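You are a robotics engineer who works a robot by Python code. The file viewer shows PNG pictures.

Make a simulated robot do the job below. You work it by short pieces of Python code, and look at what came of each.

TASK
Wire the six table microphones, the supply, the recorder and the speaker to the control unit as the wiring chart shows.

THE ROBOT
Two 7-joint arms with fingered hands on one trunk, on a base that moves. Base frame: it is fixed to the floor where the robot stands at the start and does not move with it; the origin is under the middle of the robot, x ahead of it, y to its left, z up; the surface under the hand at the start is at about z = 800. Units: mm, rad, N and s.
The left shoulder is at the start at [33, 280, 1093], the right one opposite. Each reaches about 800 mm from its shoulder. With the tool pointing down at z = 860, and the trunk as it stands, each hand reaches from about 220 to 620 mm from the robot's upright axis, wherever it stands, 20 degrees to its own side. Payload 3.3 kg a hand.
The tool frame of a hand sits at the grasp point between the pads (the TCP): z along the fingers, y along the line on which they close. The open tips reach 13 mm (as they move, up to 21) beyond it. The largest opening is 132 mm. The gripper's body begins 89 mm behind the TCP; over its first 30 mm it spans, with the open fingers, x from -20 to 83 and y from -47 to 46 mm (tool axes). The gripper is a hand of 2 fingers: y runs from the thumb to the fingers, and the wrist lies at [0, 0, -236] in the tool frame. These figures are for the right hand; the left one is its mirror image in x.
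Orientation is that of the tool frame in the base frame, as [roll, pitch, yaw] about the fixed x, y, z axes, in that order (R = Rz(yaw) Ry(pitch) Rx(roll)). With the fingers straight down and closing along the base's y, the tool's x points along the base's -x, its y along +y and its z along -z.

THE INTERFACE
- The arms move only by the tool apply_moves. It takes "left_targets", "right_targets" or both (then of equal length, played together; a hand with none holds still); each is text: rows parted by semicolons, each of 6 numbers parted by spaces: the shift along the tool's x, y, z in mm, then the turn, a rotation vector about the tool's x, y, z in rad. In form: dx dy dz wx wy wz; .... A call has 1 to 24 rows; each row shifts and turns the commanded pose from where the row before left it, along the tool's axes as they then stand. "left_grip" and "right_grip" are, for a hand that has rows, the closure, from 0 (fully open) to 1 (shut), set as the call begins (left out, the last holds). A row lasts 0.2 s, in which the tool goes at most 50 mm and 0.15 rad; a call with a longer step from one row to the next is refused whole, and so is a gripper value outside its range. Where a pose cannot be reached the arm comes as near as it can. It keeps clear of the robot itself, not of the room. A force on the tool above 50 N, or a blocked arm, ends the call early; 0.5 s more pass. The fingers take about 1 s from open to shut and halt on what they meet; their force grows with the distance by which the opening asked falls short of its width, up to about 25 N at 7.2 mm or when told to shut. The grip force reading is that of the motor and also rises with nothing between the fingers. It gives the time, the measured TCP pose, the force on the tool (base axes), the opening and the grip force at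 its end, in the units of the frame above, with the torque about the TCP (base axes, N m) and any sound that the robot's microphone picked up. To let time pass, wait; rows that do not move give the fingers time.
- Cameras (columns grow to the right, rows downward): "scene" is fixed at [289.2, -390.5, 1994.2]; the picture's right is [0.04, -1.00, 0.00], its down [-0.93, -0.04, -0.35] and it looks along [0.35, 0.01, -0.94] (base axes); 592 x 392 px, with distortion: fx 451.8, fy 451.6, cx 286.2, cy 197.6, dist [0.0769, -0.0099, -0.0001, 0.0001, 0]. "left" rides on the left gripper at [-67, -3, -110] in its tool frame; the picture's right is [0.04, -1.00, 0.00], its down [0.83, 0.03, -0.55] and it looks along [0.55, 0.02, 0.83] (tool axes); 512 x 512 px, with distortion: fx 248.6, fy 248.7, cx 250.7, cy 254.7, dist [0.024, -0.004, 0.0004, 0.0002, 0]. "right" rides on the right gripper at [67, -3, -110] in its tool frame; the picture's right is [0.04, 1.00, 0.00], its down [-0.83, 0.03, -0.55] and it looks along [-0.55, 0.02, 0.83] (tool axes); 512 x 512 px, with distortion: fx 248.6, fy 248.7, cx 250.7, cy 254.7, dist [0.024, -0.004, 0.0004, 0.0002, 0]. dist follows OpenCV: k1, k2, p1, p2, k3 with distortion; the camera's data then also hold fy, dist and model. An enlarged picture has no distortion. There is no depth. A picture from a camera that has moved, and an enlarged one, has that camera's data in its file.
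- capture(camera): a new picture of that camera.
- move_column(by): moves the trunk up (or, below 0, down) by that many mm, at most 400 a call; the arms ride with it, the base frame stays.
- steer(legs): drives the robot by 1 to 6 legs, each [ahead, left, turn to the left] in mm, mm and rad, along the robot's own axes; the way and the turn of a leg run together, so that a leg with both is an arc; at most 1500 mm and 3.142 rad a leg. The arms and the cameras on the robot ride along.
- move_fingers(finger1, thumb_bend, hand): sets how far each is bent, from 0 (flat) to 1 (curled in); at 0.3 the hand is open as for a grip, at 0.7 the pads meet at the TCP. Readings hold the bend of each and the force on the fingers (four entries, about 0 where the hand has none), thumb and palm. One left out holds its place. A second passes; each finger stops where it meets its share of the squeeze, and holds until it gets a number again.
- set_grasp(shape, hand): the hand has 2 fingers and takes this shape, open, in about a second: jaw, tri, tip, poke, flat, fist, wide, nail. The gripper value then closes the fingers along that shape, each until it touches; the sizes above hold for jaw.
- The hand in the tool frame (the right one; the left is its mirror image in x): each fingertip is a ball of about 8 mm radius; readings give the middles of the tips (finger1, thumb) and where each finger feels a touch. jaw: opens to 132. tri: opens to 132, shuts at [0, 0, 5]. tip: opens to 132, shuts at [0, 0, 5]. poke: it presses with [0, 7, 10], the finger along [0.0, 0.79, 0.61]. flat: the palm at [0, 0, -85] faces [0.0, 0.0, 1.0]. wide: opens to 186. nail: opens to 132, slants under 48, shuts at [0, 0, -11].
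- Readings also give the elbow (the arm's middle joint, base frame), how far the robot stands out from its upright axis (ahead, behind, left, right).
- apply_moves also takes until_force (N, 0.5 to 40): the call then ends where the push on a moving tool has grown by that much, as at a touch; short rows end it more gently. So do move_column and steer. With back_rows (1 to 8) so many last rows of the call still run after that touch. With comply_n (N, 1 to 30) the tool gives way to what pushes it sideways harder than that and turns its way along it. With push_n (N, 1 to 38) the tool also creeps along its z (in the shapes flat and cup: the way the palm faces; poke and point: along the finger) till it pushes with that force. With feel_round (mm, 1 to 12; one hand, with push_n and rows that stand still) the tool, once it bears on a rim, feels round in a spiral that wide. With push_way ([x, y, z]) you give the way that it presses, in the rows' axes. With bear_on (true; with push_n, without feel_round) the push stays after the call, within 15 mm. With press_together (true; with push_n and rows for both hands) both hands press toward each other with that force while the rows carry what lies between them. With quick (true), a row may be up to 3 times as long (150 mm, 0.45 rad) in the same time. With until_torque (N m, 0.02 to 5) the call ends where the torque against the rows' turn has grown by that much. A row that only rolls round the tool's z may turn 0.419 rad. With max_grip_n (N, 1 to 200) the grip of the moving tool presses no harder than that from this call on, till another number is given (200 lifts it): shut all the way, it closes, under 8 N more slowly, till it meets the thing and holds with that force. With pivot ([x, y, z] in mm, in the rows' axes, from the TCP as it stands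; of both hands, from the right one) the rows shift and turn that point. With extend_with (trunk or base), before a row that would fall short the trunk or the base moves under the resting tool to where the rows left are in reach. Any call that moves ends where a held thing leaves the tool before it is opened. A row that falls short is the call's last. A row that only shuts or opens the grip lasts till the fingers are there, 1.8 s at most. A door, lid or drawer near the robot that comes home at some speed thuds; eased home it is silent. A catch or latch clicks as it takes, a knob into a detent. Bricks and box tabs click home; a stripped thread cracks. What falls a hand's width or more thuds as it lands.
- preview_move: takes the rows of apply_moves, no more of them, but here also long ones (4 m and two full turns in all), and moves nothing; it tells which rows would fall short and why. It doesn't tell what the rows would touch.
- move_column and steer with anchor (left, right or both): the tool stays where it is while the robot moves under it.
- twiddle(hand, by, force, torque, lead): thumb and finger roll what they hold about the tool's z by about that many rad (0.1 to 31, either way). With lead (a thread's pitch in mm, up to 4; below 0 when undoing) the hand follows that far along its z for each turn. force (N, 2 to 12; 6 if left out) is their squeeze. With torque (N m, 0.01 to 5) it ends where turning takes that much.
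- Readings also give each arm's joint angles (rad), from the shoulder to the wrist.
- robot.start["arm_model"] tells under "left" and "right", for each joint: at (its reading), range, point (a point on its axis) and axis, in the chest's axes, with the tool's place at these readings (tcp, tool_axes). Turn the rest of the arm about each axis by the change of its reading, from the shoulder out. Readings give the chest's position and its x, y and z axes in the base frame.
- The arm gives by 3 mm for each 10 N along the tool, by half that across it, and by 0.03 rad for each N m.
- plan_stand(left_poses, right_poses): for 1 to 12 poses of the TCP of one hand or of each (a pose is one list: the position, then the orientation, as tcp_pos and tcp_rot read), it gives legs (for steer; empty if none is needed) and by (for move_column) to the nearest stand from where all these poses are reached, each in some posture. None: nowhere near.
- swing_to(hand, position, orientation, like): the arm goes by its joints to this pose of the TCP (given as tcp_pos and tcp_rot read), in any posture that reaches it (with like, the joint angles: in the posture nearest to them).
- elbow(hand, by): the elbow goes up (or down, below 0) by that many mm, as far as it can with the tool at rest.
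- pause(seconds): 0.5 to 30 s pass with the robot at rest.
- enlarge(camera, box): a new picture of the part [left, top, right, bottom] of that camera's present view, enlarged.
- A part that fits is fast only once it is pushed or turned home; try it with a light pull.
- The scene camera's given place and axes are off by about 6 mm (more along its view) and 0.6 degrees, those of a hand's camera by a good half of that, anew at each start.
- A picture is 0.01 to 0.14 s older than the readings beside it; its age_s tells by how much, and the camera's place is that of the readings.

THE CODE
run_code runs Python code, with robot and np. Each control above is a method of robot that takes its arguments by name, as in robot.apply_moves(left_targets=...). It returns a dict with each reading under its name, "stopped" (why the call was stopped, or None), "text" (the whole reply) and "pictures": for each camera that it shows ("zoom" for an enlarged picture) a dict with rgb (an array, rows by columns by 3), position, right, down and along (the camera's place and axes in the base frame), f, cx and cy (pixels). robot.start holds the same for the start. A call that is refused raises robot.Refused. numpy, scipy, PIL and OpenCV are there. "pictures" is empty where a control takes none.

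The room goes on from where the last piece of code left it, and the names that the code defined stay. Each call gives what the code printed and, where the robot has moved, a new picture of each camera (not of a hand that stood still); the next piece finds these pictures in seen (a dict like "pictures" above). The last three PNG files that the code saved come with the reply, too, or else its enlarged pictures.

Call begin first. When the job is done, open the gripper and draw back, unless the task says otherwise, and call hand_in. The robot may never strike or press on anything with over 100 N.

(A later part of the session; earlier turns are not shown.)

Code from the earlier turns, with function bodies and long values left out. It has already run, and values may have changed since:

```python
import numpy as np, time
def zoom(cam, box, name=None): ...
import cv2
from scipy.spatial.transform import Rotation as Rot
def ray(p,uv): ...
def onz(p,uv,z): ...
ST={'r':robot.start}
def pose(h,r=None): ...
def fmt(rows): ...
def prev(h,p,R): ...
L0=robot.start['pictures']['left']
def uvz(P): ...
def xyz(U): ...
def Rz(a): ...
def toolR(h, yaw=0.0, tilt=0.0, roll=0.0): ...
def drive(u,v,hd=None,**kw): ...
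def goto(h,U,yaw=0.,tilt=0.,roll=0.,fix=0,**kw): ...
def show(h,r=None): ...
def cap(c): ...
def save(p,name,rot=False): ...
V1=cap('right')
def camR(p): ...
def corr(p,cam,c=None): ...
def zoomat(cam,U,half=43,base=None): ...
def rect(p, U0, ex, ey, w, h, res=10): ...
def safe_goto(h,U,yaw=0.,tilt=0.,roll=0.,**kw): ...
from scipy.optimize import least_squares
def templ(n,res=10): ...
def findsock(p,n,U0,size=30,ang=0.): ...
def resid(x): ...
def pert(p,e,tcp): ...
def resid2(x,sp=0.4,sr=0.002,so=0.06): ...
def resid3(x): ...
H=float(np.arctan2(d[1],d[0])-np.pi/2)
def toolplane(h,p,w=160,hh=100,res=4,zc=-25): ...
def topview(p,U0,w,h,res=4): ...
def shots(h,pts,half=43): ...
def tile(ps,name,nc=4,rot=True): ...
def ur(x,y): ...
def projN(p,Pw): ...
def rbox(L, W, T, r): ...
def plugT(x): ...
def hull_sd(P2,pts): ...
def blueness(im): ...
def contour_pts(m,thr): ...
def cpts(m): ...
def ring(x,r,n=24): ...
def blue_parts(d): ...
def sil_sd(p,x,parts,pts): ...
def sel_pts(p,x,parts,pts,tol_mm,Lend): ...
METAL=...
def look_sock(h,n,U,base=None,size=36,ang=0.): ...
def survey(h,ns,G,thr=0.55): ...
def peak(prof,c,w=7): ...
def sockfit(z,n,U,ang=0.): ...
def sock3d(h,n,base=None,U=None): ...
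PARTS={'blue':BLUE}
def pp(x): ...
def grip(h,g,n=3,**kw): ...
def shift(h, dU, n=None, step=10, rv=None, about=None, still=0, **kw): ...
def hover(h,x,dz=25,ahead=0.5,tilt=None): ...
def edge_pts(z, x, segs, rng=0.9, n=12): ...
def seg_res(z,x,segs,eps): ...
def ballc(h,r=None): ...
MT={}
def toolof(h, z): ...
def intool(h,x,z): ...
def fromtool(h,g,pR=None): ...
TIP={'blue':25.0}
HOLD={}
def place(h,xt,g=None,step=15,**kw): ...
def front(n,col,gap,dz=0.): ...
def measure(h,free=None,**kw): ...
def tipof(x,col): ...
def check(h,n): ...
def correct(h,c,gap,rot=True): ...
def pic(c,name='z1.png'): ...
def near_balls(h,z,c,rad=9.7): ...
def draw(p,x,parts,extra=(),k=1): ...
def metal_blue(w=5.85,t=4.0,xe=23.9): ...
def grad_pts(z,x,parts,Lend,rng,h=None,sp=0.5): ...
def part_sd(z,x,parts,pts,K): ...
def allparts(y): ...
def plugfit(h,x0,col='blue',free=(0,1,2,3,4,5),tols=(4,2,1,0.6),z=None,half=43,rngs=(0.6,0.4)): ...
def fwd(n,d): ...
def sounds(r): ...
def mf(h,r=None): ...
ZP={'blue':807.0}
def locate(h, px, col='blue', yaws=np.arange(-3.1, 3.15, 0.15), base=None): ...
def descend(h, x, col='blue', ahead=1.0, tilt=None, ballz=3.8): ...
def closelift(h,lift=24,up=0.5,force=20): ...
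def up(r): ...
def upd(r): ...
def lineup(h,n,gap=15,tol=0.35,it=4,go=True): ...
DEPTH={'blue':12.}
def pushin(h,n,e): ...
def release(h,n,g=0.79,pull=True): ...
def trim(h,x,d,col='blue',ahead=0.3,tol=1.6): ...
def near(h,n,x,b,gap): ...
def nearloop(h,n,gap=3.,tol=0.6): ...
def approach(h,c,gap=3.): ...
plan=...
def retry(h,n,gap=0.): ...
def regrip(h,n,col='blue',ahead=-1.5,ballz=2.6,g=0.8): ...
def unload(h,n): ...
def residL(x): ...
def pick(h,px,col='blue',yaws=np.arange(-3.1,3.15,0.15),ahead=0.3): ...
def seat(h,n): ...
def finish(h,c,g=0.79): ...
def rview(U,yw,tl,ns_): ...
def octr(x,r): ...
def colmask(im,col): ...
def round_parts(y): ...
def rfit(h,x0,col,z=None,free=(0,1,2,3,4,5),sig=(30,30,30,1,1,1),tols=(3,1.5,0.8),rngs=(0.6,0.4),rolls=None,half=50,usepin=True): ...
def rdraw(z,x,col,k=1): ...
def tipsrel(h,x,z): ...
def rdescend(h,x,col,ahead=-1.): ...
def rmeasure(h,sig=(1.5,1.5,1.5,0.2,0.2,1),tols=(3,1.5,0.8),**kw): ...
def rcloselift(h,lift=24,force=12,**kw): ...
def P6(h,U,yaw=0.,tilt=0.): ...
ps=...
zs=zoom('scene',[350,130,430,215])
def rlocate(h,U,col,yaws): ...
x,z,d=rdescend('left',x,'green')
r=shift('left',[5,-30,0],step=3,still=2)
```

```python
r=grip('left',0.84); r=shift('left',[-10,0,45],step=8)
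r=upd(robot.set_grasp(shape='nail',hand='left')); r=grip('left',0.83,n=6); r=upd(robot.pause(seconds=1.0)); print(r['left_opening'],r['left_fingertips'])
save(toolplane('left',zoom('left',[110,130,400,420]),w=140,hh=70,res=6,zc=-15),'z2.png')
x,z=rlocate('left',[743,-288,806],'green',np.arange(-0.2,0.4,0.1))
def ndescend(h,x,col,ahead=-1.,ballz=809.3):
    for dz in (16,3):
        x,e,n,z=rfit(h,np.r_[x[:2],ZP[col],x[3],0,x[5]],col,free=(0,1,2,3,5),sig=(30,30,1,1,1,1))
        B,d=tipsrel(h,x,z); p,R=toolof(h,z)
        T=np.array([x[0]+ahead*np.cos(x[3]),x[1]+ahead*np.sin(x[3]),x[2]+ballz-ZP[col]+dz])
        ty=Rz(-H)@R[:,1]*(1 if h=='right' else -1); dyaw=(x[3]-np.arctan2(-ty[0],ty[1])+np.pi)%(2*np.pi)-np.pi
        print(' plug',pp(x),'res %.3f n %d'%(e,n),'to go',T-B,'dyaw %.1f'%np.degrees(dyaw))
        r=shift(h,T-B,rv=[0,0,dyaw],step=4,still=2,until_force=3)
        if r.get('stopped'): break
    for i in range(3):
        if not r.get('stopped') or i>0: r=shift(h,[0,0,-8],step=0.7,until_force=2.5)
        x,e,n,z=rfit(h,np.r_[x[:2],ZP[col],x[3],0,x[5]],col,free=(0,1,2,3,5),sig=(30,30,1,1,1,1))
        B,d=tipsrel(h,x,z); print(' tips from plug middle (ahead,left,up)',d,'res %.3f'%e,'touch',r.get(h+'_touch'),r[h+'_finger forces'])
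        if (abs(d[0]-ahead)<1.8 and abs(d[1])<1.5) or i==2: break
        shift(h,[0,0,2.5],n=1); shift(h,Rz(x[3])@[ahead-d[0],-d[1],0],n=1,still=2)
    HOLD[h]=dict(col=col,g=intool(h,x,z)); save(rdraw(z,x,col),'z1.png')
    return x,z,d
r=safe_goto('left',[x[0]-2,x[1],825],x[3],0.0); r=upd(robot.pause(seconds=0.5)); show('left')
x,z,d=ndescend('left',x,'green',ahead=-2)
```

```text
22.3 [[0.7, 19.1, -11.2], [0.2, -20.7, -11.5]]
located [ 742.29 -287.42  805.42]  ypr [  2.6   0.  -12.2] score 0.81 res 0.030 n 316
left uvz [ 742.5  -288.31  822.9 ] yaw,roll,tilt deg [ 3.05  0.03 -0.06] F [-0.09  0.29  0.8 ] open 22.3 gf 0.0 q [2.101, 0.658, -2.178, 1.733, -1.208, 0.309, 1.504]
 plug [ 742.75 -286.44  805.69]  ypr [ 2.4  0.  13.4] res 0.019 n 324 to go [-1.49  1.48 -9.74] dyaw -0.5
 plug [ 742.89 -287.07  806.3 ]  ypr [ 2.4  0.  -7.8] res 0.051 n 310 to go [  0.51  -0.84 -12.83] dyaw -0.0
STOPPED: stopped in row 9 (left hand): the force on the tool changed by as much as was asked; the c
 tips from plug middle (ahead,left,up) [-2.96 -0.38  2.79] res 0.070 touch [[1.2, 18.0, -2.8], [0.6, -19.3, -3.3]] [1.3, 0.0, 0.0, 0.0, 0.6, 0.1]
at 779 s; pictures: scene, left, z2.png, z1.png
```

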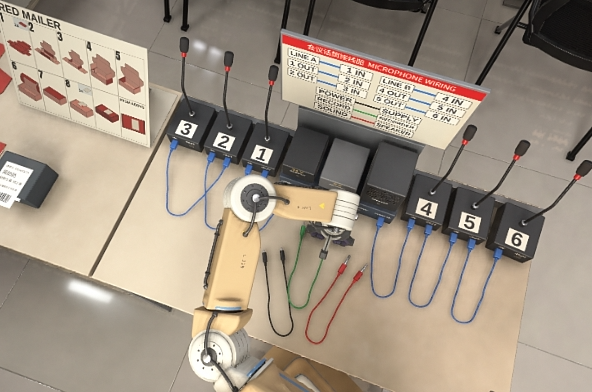

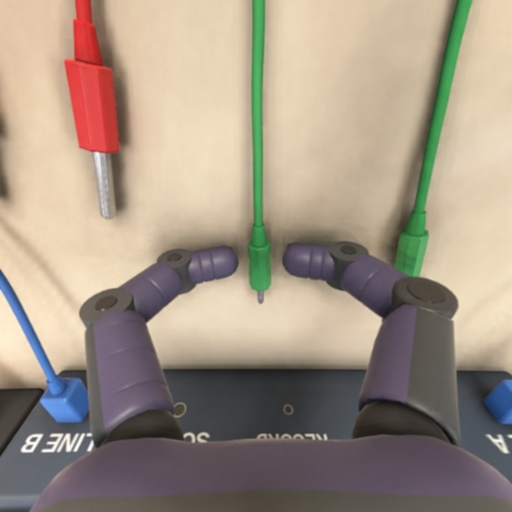

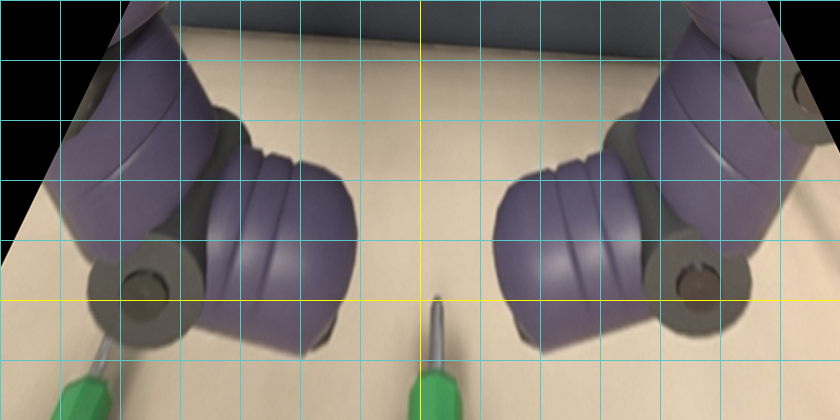

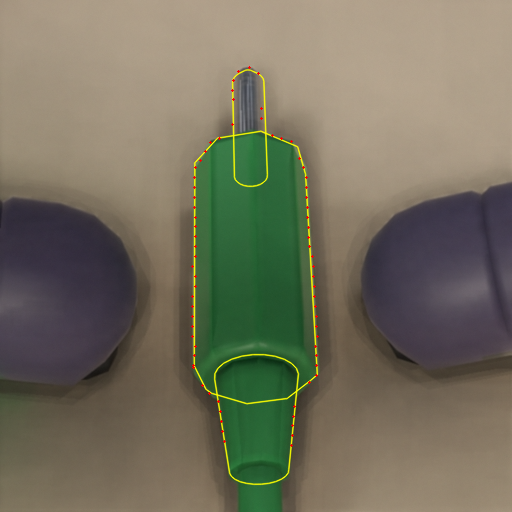

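```python
r=upd(robot.apply_moves(left_targets=fmt([[0]*6]*8),left_grip=1.0,max_grip_n=5,push_n=3)); print(r['left_opening'],r['left_fingertips'],r['left_finger forces'],r.get('left_touch'),mf('left'))
x,z,b=rmeasure('left'); a=rdraw(z,x,'green')
r=shift('left',[0,0,8],n=1,still=3); print(r['left_opening'],r['left_fingertips'],r['left_finger forces'],r.get('left_touch'),mf('left'))
x,z,b=rmeasure('left'); a2=rdraw(z,x,'green')
r=upd(robot.pause(seconds=2)); print(r['left_opening'],r['left_finger forces'],r.get('left_touch'))
x,z,b=rmeasure('left'); save(np.hstack([a,a2,rdraw(z,x,'green')]),'z1.png')
```

```text
8.1 [[-0.1, 10.7, -10.9], [-0.1, -13.6, -11.7]] [5.7, 0.0, 0.0, 0.1, 5.4, 0.1] [[0.2, 7.0, -8.9], [0.2, -8.9, -10.1]] [0.24 0.17 2.61]
plug [ 742.89 -285.76  805.34]  ypr [ 1.6  1.4 -2.7] res 0.041 n 193 tips rel [-3.06 -0.8   2.37]
7.7 [[-0.1, 10.7, -10.9], [-0.1, -13.6, -11.7]] [3.6, 0.0, 0.0, 0.0, 3.3, 0.0] [[0.3, 4.1, -9.9], [-0.3, -6.6, -9.3]] [ 0.06 -0.09 -0.48]
plug [ 743.17 -287.4   808.89]  ypr [1.4 3.2 6.4] res 0.039 n 182 tips rel [-3.61 -0.69  4.29]
7.7 [3.6, 0.0, 0.0, 0.0, 3.3, 0.1] [[-0.5, 5.4, -9.7], [-0.7, -7.0, -9.4]]
plug [ 743.19 -287.4   808.78]  ypr [1.4 3.3 5.9] res 0.037 n 170 tips rel [-3.63 -0.69  4.3 ]
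at 784 s; pictures: scene, left, z1.png
```

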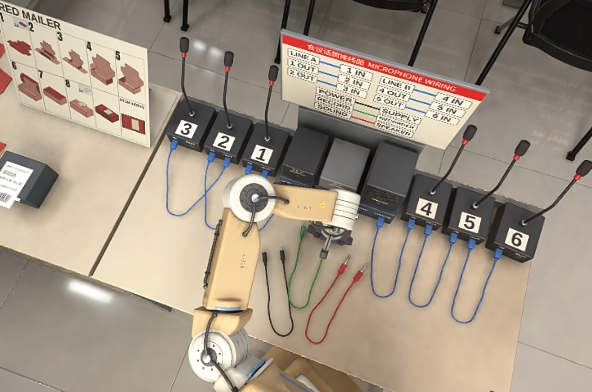

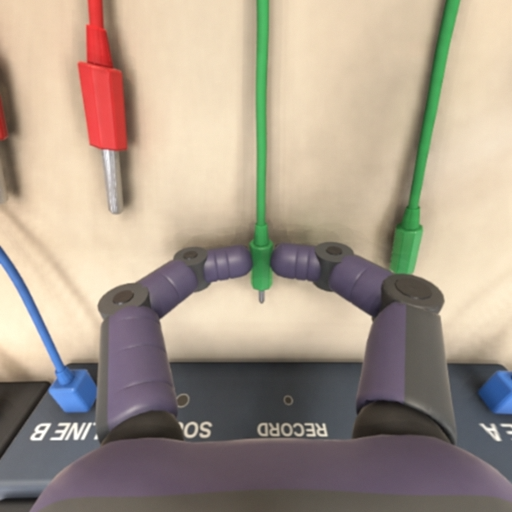

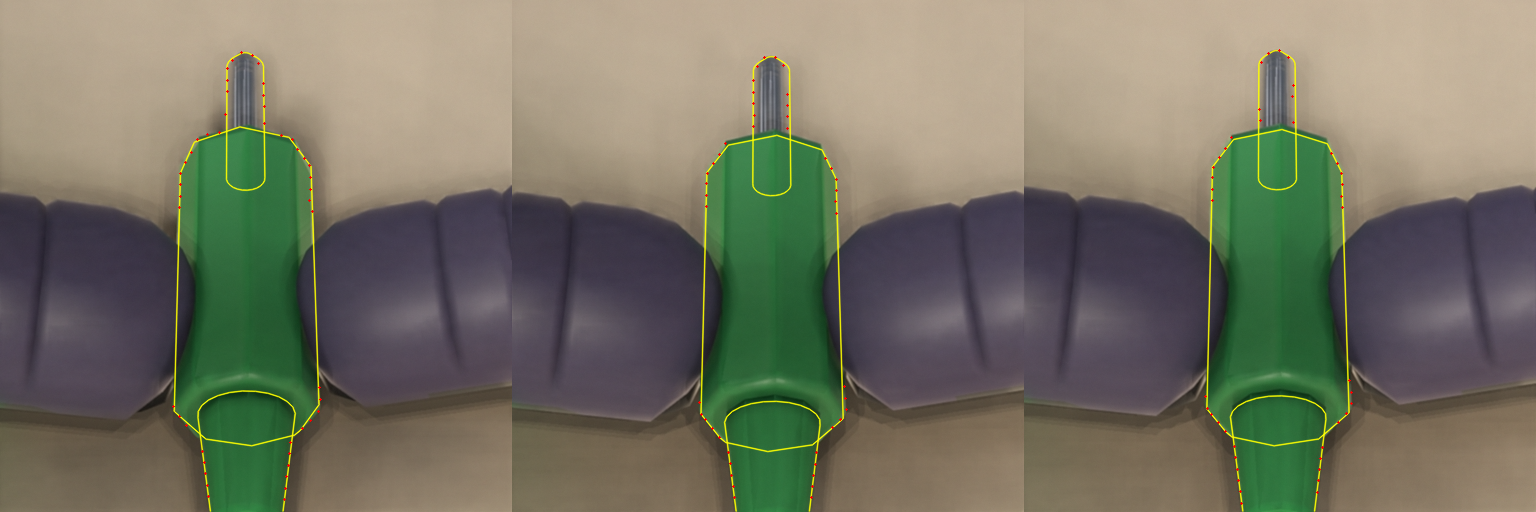

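```python
ims=[]
for F in (9,15):
    r=grip('left',1.0,n=8,max_grip_n=F); print(F,r['left_opening'],r['left_gripper_force'],r['left_fingertips'],r['left_finger forces'],r.get('left_touch'),mf('left'))
    if r.get('stopped'): break
    x,z,b=rmeasure('left',tols=()); ims.append(rdraw(z,x,'green'))
r=upd(robot.pause(seconds=3)); print(r['left_opening'],r['left_finger forces'],r.get('left_touch'))
x,z,b=rmeasure('left',tols=()); ims.append(rdraw(z,x,'green')); save(np.hstack(ims),'z1.png')
```

```text
9 7.8 9.1 [[0.1, 9.7, -12.6], [-0.1, -13.6, -11.7]] [7.4, 0.0, 0.0, 0.0, 7.3, 0.0] [[0.1, 5.5, -10.8], [0.5, -7.4, -11.1]] [-0.   -0.02  0.05]
plug [ 743.43 -287.38  808.94]  ypr [1.5 3.6 2.9] res 0.039 n 183 tips rel [-3.88 -0.19  4.99]
15 6.0 15.6 [[-0.5, 10.0, -10.2], [0.6, -11.9, -11.4]] [12.2, 0.0, 0.1, 0.1, 12.2, 0.0] [[-0.7, 5.2, -11.0], [0.2, -6.6, -11.1]] [-0.05 -0.15 -0.15]
plug [ 743.38 -287.35  808.54]  ypr [1.6 3.6 3.9] res 0.031 n 180 tips rel [-3.82 -1.22  4.04]
6.0 [12.2, 0.0, 0.0, 0.1, 12.3, 0.1] [[-0.5, 4.2, -11.4], [-0.4, -6.3, -10.4]]
plug [ 743.41 -287.35  808.48]  ypr [1.6 3.6 3.9] res 0.030 n 179 tips rel [-3.85 -1.23  4.1 ]
at 791 s; pictures: scene, z1.png
```

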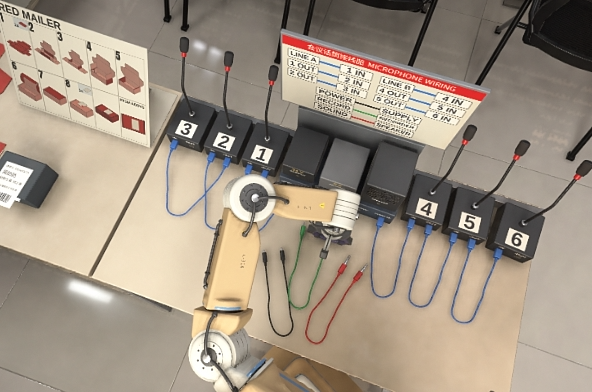

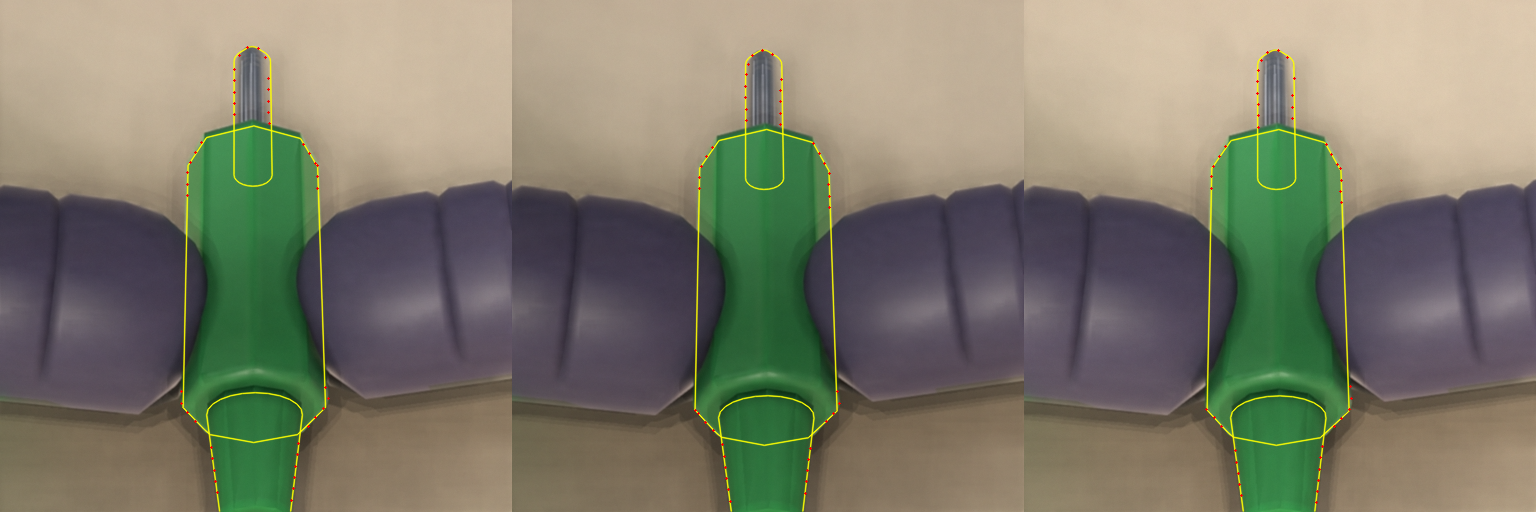

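```python
r=shift('left',[0,0,20],step=5,still=2); print(r['left_opening'],r['left_finger forces'])
p,R=pose('left'); x=fromtool('left',HOLD['left']['g'])
d=front('record','green',20)[:3]-x[:3]
r=shift('left',d,rv=[0,0,-x[3]],about=x[:3],step=8,still=3); show('left'); print(r['left_finger forces'])
def campose(h,C,yaw,tilt):
    R=toolR(h,yaw,tilt); return np.array(C,float)-uvz(R@MT[h][0])
r=grip('right',0.75)
U=campose('right',[640,-520,1040],0.75,0.95); print(U)
r=safe_goto('right',[560,-640,1020],0.2,0.6)
print(prev('right',xyz(U),toolR('right',0.75,0.95)))
```

```text
6.0 [12.2, 0.0, 0.0, 0.1, 12.2, 0.0]
left uvz [ 789.83 -269.56  822.8 ] yaw,roll,tilt deg [ 1.05  0.26 -0.11] F [0.1  0.03 0.1 ] open 6.0 gf 14.8 q [2.068, 0.634, -2.224, 1.478, -1.218, 0.375, 1.248]
[12.0, 0.1, 0.0, 0.1, 12.0, 0.0]
[ 731.91 -429.73 1030.64]
every row is in reach
right fingertips at the last pose, as now bent (base frame): [[558.0, -612.0, 1030.0], [579.0, -657.0, 1030.0]]
at 799 s; pictures: scene, right, left
```

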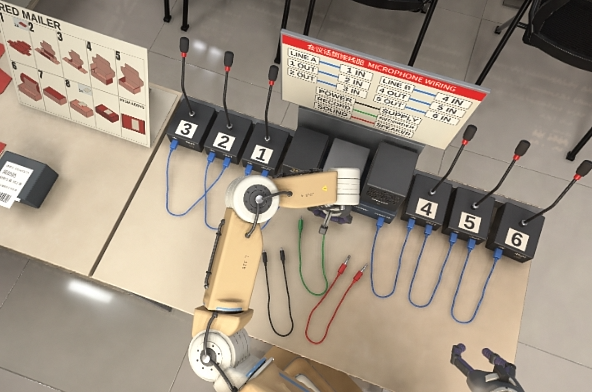

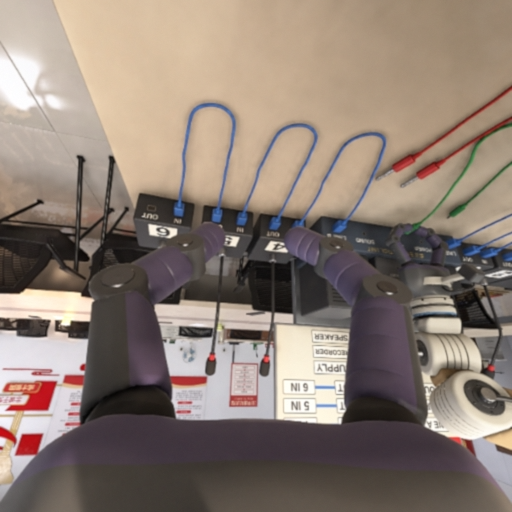

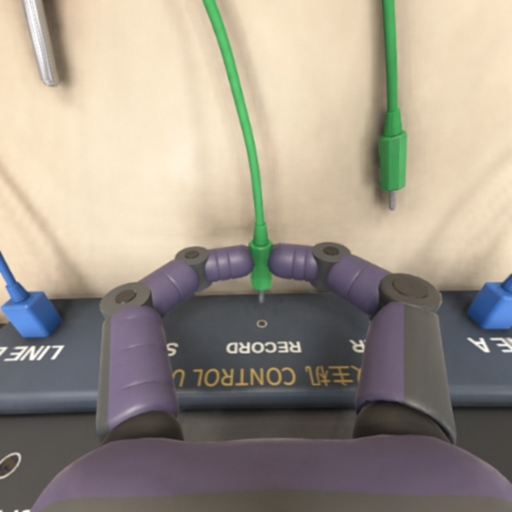

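```python
r=safe_goto('right',U,0.75,0.95); r=upd(robot.pause(seconds=0.5))
x=fromtool('left',HOLD['left']['g'])
zr=corr(zoomat('right',x[:3]+[15,0,0],40),'right'); zl=corr(zoomat('left',x[:3]+[10,0,0],66),'left')
save(np.hstack([rdraw(zr,x,'green'),rdraw(zl,x,'green')]),'z1.png')
save(zoomat('right',x[:3]+[0,0,120],130),'z2.png',True)
```

```text
at 802 s; pictures: scene, right, z1.png, z2.png
```

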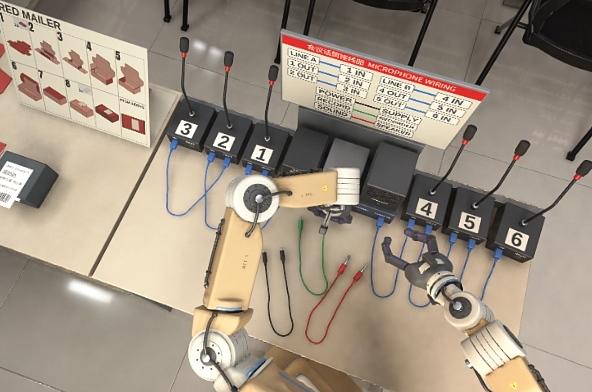

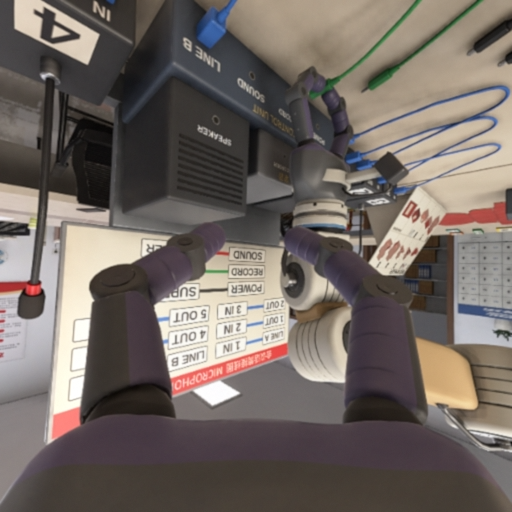

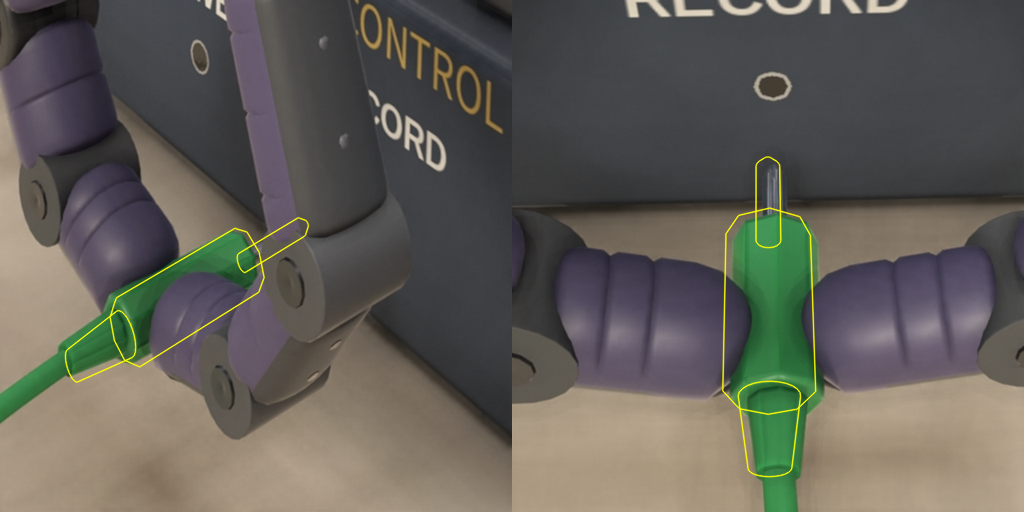

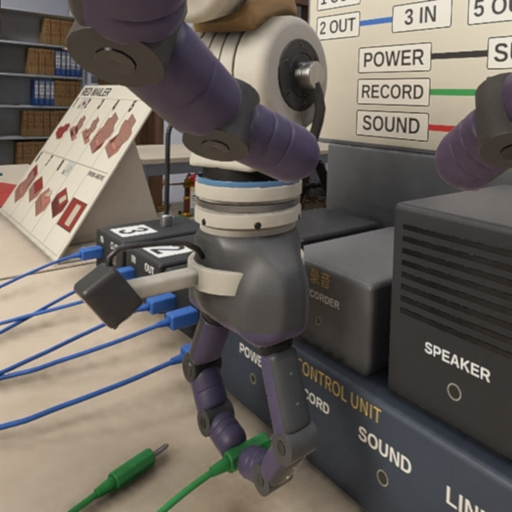

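```python
U=campose('right',[545,-430,1000],0.5,0.85); print(U)
r=safe_goto('right',U,0.5,0.85); r=upd(robot.pause(seconds=0.5))
zr=corr(zoomat('right',x[:3]+[15,0,0],30),'right')
save(np.hstack([rdraw(zr,x,'green'),np.ascontiguousarray(zr['rgb'][::-1,::-1])]),'z1.png')
```

```text
[ 655.01 -366.03  977.83]
NOT REACHABLE [ 655.01 -366.03  977.83] 0.5 0.85 0.0 right hand would fall short: row 2 (row 2: the arm would meet the robot's body; short by 9.0 mm and 0.017 rad; the last pose is in reach with the trunk moved by 100.0 mm; with extend_with the robot looks for a place from which the rows are in reach)
right fingertips at the last pose, as now bent (base frame): [[511.0, -526.0, 976.0], [520.0, -574.0, 976.0]]
at 802 s; pictures: scene, z1.png
```

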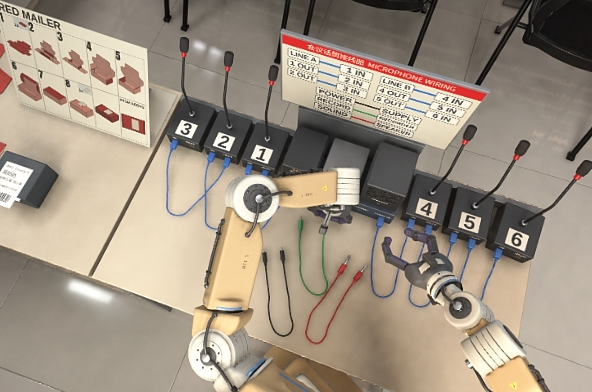

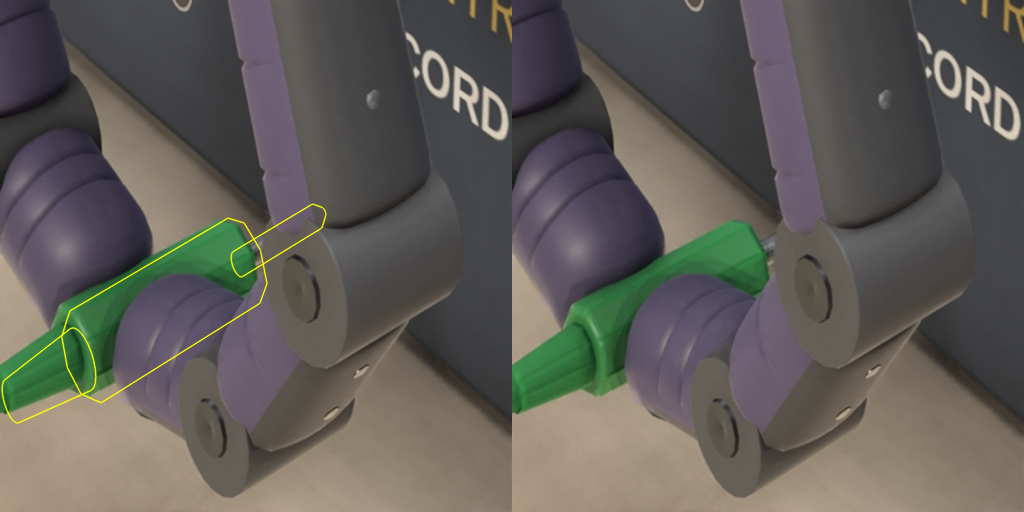

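```python
for C,yw,tl in [([580,-430,1000],0.75,0.7),([580,-440,1000],0.9,0.6),([590,-440,1000],0.9,0.5),([600,-440,990],0.9,0.7)]:
    U=campose('right',C,yw,tl); t=prev('right',xyz(U),toolR('right',yw,tl)); print(U,t[:120])
    if t.startswith('every'): break
r=safe_goto('right',U,yw,tl); r=upd(robot.pause(seconds=0.5))
zr=corr(zoomat('right',x[:3]+[15,0,0],30),'right')
save(np.hstack([rdraw(zr,x,'green'),np.ascontiguousarray(zr['rgb'][::-1,::-1])]),'z1.png')
```

```text
[ 667.29 -344.03  959.07] right hand would fall short: row 2 (row 2: the arm would meet the robot's body; short by 54.0 mm and 0.105 rad; no clear
[ 650.54 -345.64  947.05] right hand would fall short: row 2 (row 2: the arm would meet the robot's body; short by 67.0 mm and 0.175 rad; no clear
[ 656.89 -350.24  935.56] right hand would fall short: row 1, 2 (row 1: the arm would meet the robot's body; short by 11.0 mm and 0.035 rad; no cl
[ 673.46 -341.96  949.07] right hand would fall short: row 2 (row 2: the arm would meet the robot's body; short by 55.0 mm and 0.122 rad; no clear
NOT REACHABLE [ 673.46 -341.96  949.07] 0.9 0.7 0.0 right hand would fall short: row 2 (row 2: the arm would meet the robot's body; short by 55.0 mm and 0.122 rad; no clear posture reaches the last pose from here; it does with the base 71.0 mm ahead and 71.0 to the left; it does with the tool turned by [0.227, -0.07, 0.122] rad about the base axes; with extend_with the robot looks for a place from which the rows are in reach)
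right fingertips at the last pose, as now bent (base frame): [[526.0, -511.0, 947.0], [553.0, -552.0, 947.0]]
at 803 s; pictures: scene, z1.png
```

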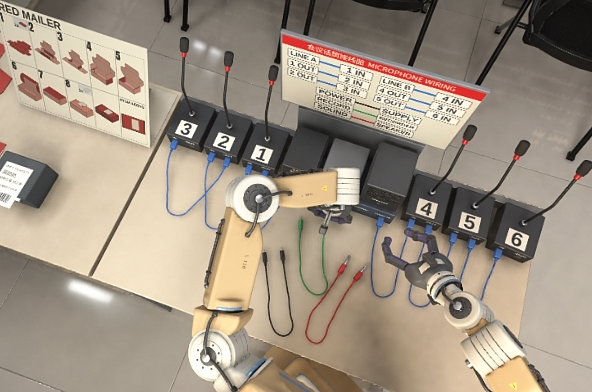

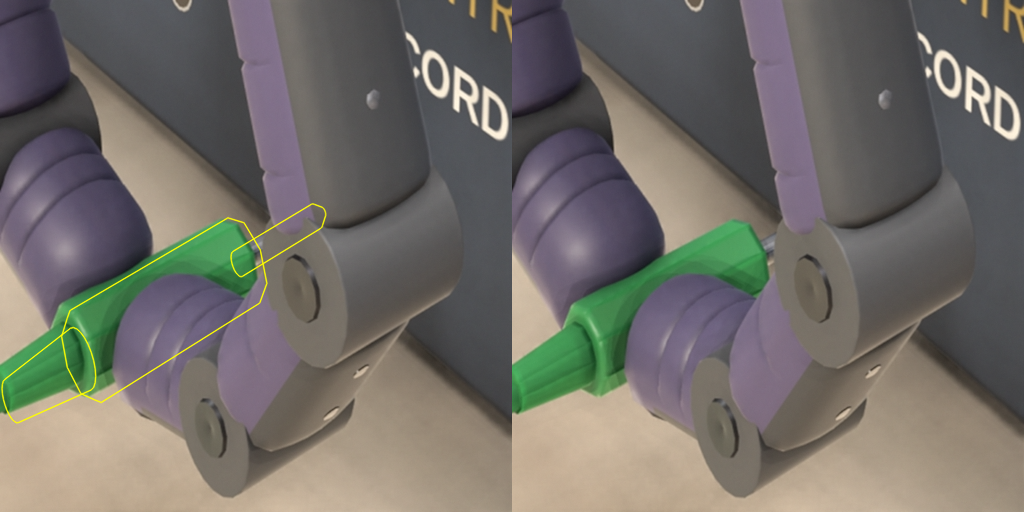

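```python
def jfit(x0,col,zl,zr,h='left',prior_off=1.0,off0=np.zeros(3)):
    x=np.array(x0,float); off=np.array(off0,float); parts=PARTS[col]; ap=parts+[METAL[col]]
    sc_=np.r_[1,1,1,.03,.03,.1,1,1,1]; sh=lambda xx,o:np.r_[xx[:3]+o,xx[3:]]
    if col!='black':
        cl=cpts(colmask(zl['rgb'],col)); cl=cl[~near_balls(h,zl,cl,9.0)]; cr=cpts(colmask(zr['rgb'],col))
        for tol in (2.5,1.5,0.8):
            pl,sl_=sel_pts(zl,x,parts,cl,tol,23); pr,sr=sel_pts(zr,sh(x,off),parts,cr,tol,23)
            def f(y):
                xx=np.r_[y[:5],x[5]]
                return np.r_[sil_sd(zl,xx,parts,pl[::3])/sl_,sil_sd(zr,sh(xx,y[5:]),parts,pr[::3])/sr,np.repeat((y[5:]-off0)/prior_off*0.05,25),np.repeat((y[:5]-x0[:5])/sc_[:5]*0.004,25)]
            s=least_squares(f,np.r_[x[:5],off],loss='cauchy',f_scale=tol/5,x_scale=np.r_[sc_[:5],1,1,1]); x[:5]=s.x[:5]; off=s.x[5:]
    best=None
    for ro in np.radians([-15,0,15]):
        x1=x.copy(); x1[5]=ro; o1=off.copy()
        for rng in (0.8,0.6,0.4):
            pl,Kl,sl_=grad_pts(zl,x1,ap,23,rng,h,0.25); pr,Kr,sr=grad_pts(zr,sh(x1,o1),ap,23,rng,None,0.25)
            def f(y): return np.r_[part_sd(zl,y[:6],ap,pl,Kl)/sl_,part_sd(zr,sh(y[:6],y[6:]),ap,pr,Kr)/sr,np.repeat((y[6:]-off0)/prior_off*0.02,25)]
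            s=least_squares(f,np.r_[x1,o1],loss='cauchy',f_scale=0.06,x_scale=sc_); x1=s.x[:6]; o1=s.x[6:]
        q=(np.abs(s.fun[:len(pl)+len(pr)])<0.08).sum()
        if best is None or q>best[0]: best=(q,x1,o1,pl,pr)
    q,x,off,zl['pts'],zr['pts']=best
    print('joint',pp(x),'off',off,'inliers',q,'of',len(zl['pts'])+len(zr['pts']))
    return x,off
def jmeasure(h='left',o='right'):
    col=HOLD[h]['col']; b=cap(h); x=fromtool(h,HOLD[h]['g'],toolof(h,corr(b,h)))
    c_=x[:3]+[(TIP[col]-23)/2,0,0]
    zl=corr(zoomat(h,c_,72 if col=='red' else 58,base=b),h); zr=corr(zoomat(o,c_,30),o)
    x,off=jfit(x,col,zl,zr,h); HOLD[h]['g']=intool(h,x,zl); print('tips rel',tipsrel(h,x,zl)[1])
    save(np.hstack([rdraw(zl,x,col),rdraw(zr,np.r_[x[:3]+off,x[3:]],col)]),'z1.png')
    return x,zl,b
x,zl,b=jmeasure()
U,sc,size,im=sock3d('left','record',b); print(U,sc,size,U-tipof(x,'green'))
```

```text
joint [ 792.43 -267.98  830.18]  ypr [ 0.4  0.5 10.2] off [-0.18  0.61  0.33] inliers 269 of 396
tips rel [-3.07 -0.91  2.38]
[ 838.7  -267.54  829.06] 0.8627205491065979 [5.2 5.2] [19.7   0.25 -1.35]
at 803 s; pictures: z1.png
```

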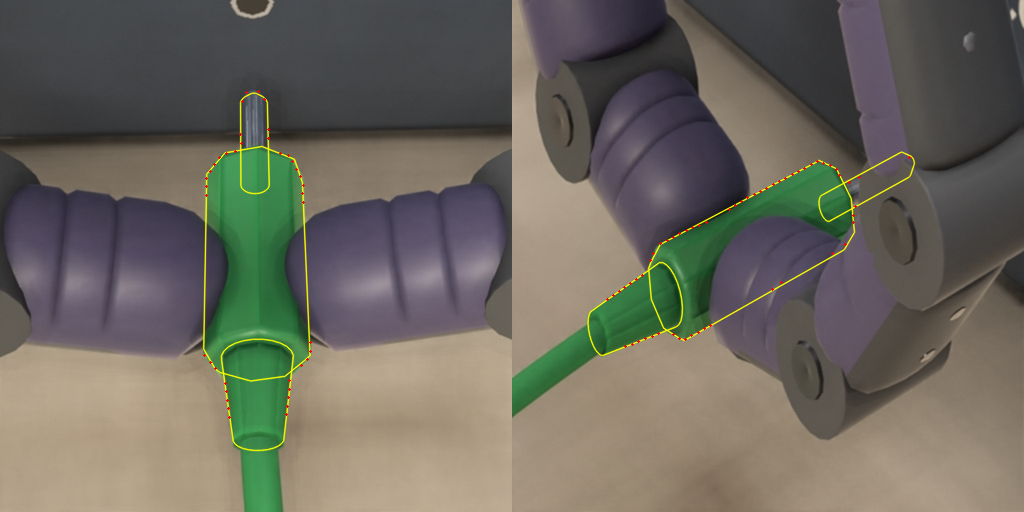

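```python
def rcheck(h,n):
    col=HOLD[h]['col']; b=cap(h); x0=fromtool(h,HOLD[h]['g'],toolof(h,corr(b,h)))
    z=corr(zoomat(h,x0[:3]+[(TIP[col]-23)/2,0,0],72 if col=='red' else 58,base=b),h)
    x,e,nn,z=rfit(h,x0,col,z=z,free=(0,1,3),tols=(),rngs=(0.6,0.4))
    HOLD[h]['g']=intool(h,x,z)
    U,sc,size,im=sock3d(h,n,b); e_=U-tipof(x,col)
    print('plug',pp(x),'res %.3f'%e,'| socket',U,'%.2f'%sc,'socket-tip',e_)
    save(np.hstack([rdraw(z,x,col),cv2.resize(im,(512,512))]),'z1.png')
    return e_,x,sc
def rapproach(h,n,gap=5.,tol=0.5):
    e,x,sc=rcheck(h,n)
    for i in range(5):
        if sc<0.5: return None
        if abs(e[0]-gap)<2 and np.abs(e[1:]).max()<tol: break
        far=abs(e[0]-gap)>=2
        r=shift(h,[e[0]-gap if far else 0,e[1]*(1 if far else .8),e[2]*(1 if far else .8)],step=3,still=3,until_force=3)
        if r.get('stopped'): return None
        e,x,sc=rcheck(h,n)
    return e
p,R=pose('left'); print(prev('left',p+xyz([40,0,0]),R))
e=rapproach('left','record'); show('left')
```

```text
every row is in reach
left fingertips at the last pose, as now bent (base frame): [[703.0, -520.0, 833.0], [710.0, -499.0, 834.0]]
plug [ 792.41 -267.98  830.18]  ypr [ 0.4  0.5 10.2] res 0.049 | socket [ 838.69 -267.54  829.07] 0.86 socket-tip [19.72  0.26 -1.35]
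plug [ 807.87 -267.73  828.74]  ypr [ 0.4  0.4 10.2] res 0.063 | socket [ 839.82 -268.18  829.26] 0.88 socket-tip [ 5.38 -0.65  0.34]
plug [ 806.63 -268.22  829.42]  ypr [ 0.3  0.4 10.2] res 0.064 | socket [ 838.98 -267.83  829.37] 0.87 socket-tip [ 5.78  0.23 -0.22]
left uvz [ 804.91 -270.37  820.7 ] yaw,roll,tilt deg [ 1.05  0.15 -0.11] F [-0.63  0.32  0.5 ] open 6.0 gf 15.1 q [2.051, 0.604, -2.239, 1.389, -1.215, 0.403, 1.197]
at 806 s; pictures: scene, left, z1.png
```

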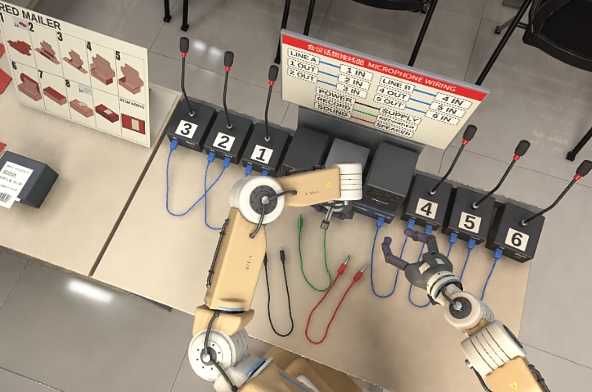

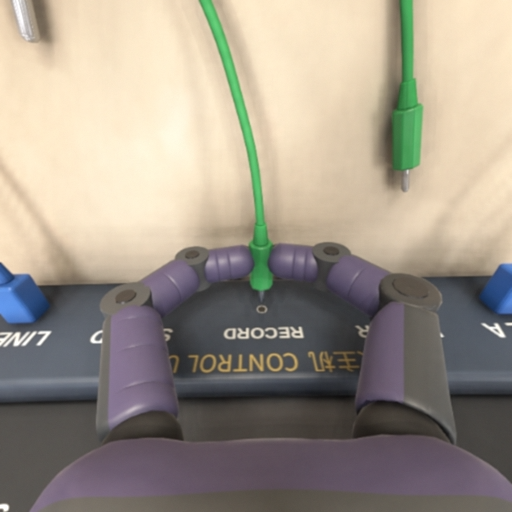

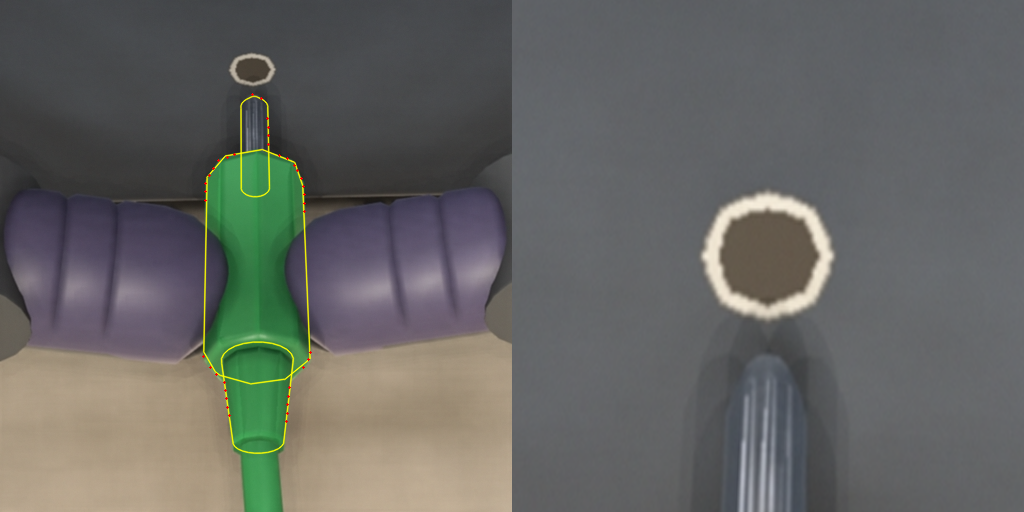

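```python
u0=uvz(pose('left')[0])[0]
r=shift('left',[e[0]+DEPTH['green'],0,0],step=1,until_force=4); print('depth',uvz(pose('left')[0])[0]-u0-e[0],mf('left'),r['left_finger forces'])
save(np.hstack([np.ascontiguousarray(zoomat('left',ballc('left')+[12,0,0],58)['rgb'][::-1,::-1]),np.ascontiguousarray(zoomat('right',ballc('left')+[0,0,40],50)['rgb'][::-1,::-1])]),'z1.png')
```

```text
STOPPED: stopped in row 17 (left hand): the force on the tool changed by as much as was asked; the 
depth 6.198790121753859 [-1.23  0.55 -0.4 ] [12.4, 0.1, 0.0, 0.0, 12.7, 0.0]
at 810 s; pictures: scene, left, z1.png
```

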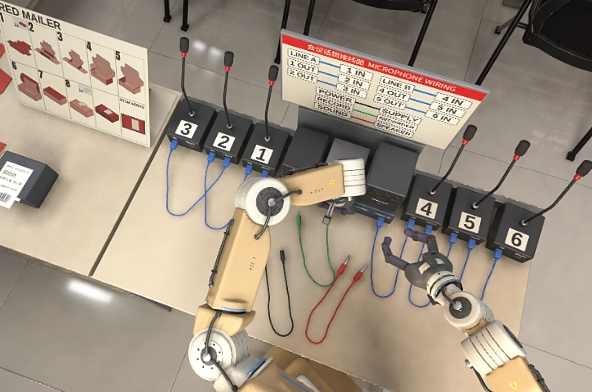

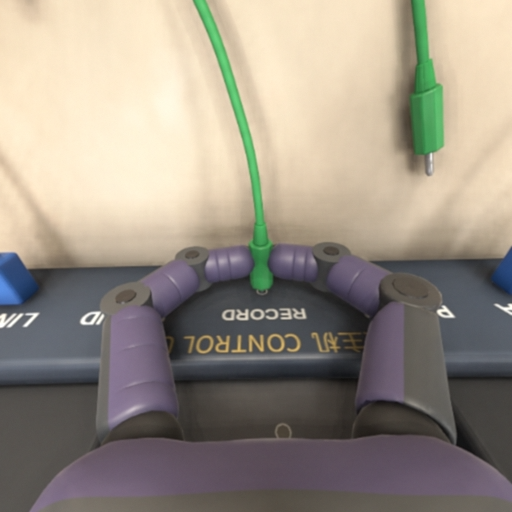

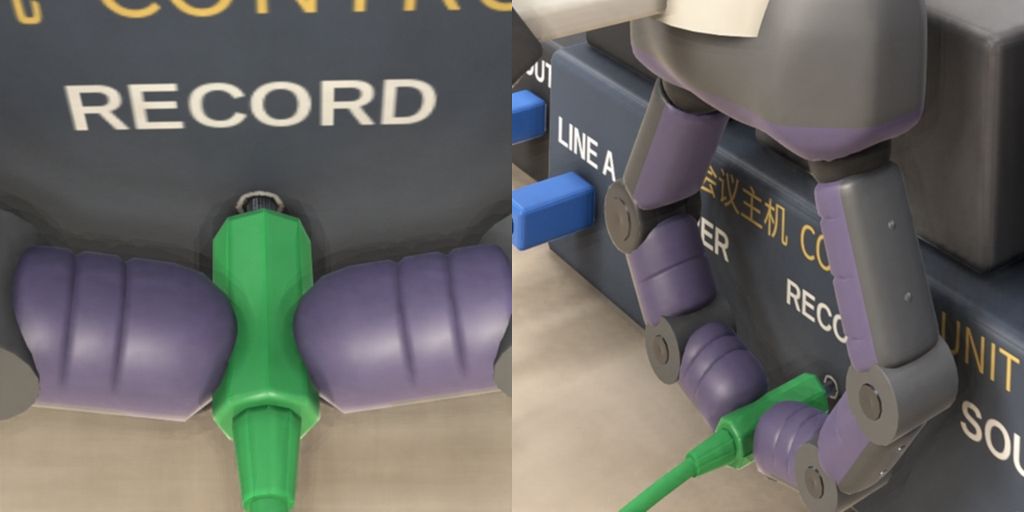

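```python
r=shift('left',[10,0,0],step=0.7,until_force=12); r=upd(robot.pause(seconds=0.5)); print('depth',uvz(pose('left')[0])[0]-u0-e[0],mf('left'),r['left_finger forces'])
def two(name='z1.png',h='left',o='right'):
    B=ballc(h); save(np.hstack([np.ascontiguousarray(zoomat(h,B+[12,0,0],58)['rgb'][::-1,::-1]),np.ascontiguousarray(zoomat(o,B+[0,0,40],50)['rgb'][::-1,::-1])]),name)
two()
```

```text
HEARD: snap
depth 14.73357185226564 [-10.56   1.44   2.2 ] [13.1, 0.1, 0.1, 0.0, 14.8, 0.0]
at 813 s; pictures: scene, left, z1.png
```

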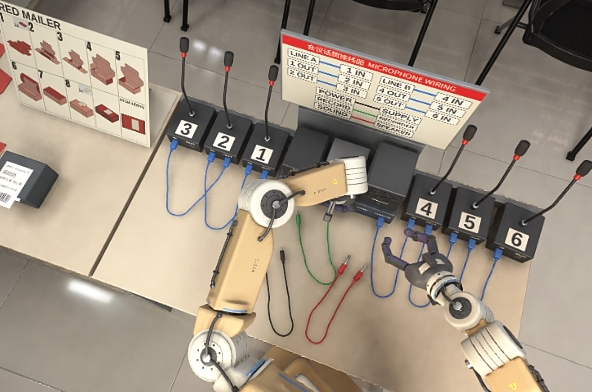

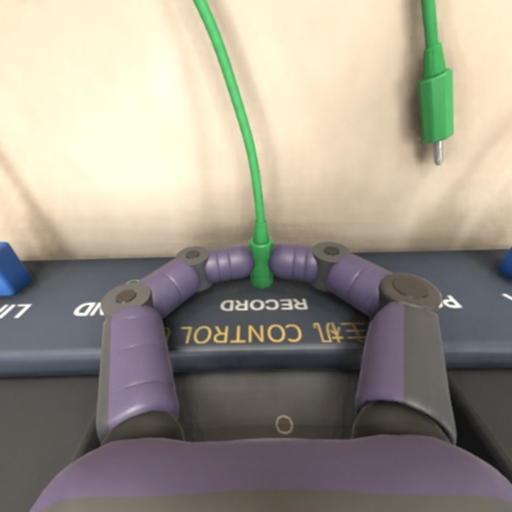

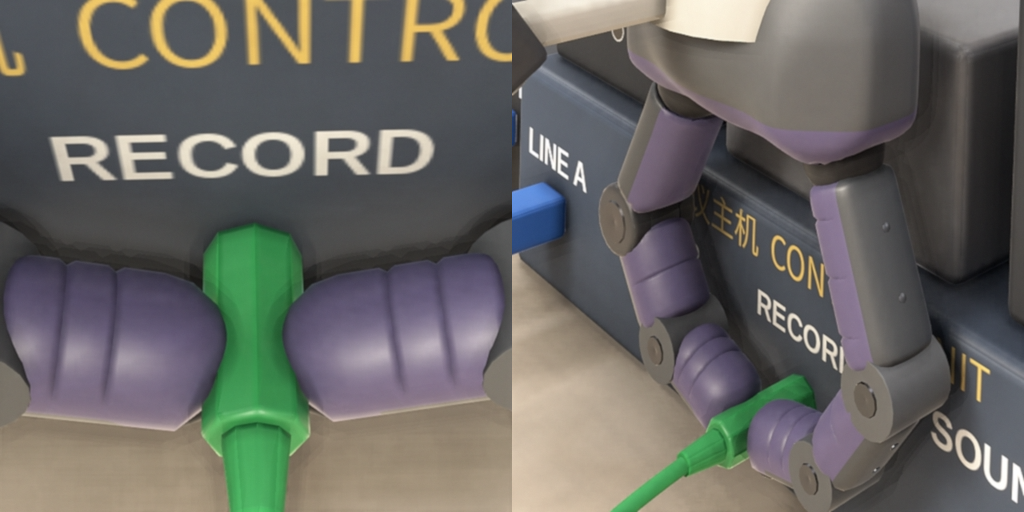

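```python
z=release('left','record',g=0.83); print(ST['r']['left_opening'])
def npick(h,U,col,yaws,ahead=-2.5):
    x,z=rlocate(h,U,col,yaws)
    r=safe_goto(h,[x[0]-2,x[1],845],x[3],0.0)
    if r is None or r.get('stopped'): return None
    r=safe_goto(h,[x[0]-2,x[1],825],x[3],0.0); r=upd(robot.pause(seconds=0.5))
    x,z,d=ndescend(h,x,col,ahead=ahead,ballz=808.4)
    if d[2]>4.2 or abs(d[1])>2.5: print('odd',d); return None
    r=upd(robot.apply_moves(**{h+'_targets':fmt([[0]*6]*8),h+'_grip':1.0},max_grip_n=5,push_n=3)); print(r[h+'_opening'],r[h+'_finger forces'],r.get(h+'_touch'))
    r=shift(h,[0,0,8],n=1,still=2)
    if r.get('stopped'): return None
    for F in (9,15):
        r=grip(h,1.0,n=6,max_grip_n=F)
        if r.get('stopped'): return None
    r=shift(h,[0,0,20],step=5,still=2); print(r[h+'_opening'],r[h+'_finger forces'],r.get(h+'_touch'))
    if r.get('stopped'): return None
    b=cap(h); x0=fromtool(h,HOLD[h]['g'],toolof(h,corr(b,h)))
    z=corr(zoomat(h,x0[:3],72 if col=='red' else 58,base=b),h)
    x,e,nn,z=rfit(h,x0,col,z=z,free=(0,1,3,5),tols=() if col=='black' else (3,1.5,0.8),rngs=(1.5,1.0,0.6,0.4) if col=='black' else (0.6,0.4)); HOLD[h]['g']=intool(h,x,z); print('held',pp(x),e,nn,tipsrel(h,x,z)[1])
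    save(rdraw(z,x,col),'z2.png'); return x
r=safe_goto('left',[760,-215,865],0.1,0.0); r=upd(robot.pause(seconds=0.5))
save(plan('left',[740,-220,805],260,180,3),'z3.png')
```

```text
pull [ 3.64 -0.08  2.15] moved -2.2
repush [-1.52  0.38  1.11]
22.2
at 826 s; pictures: scene, left, z3.png
```

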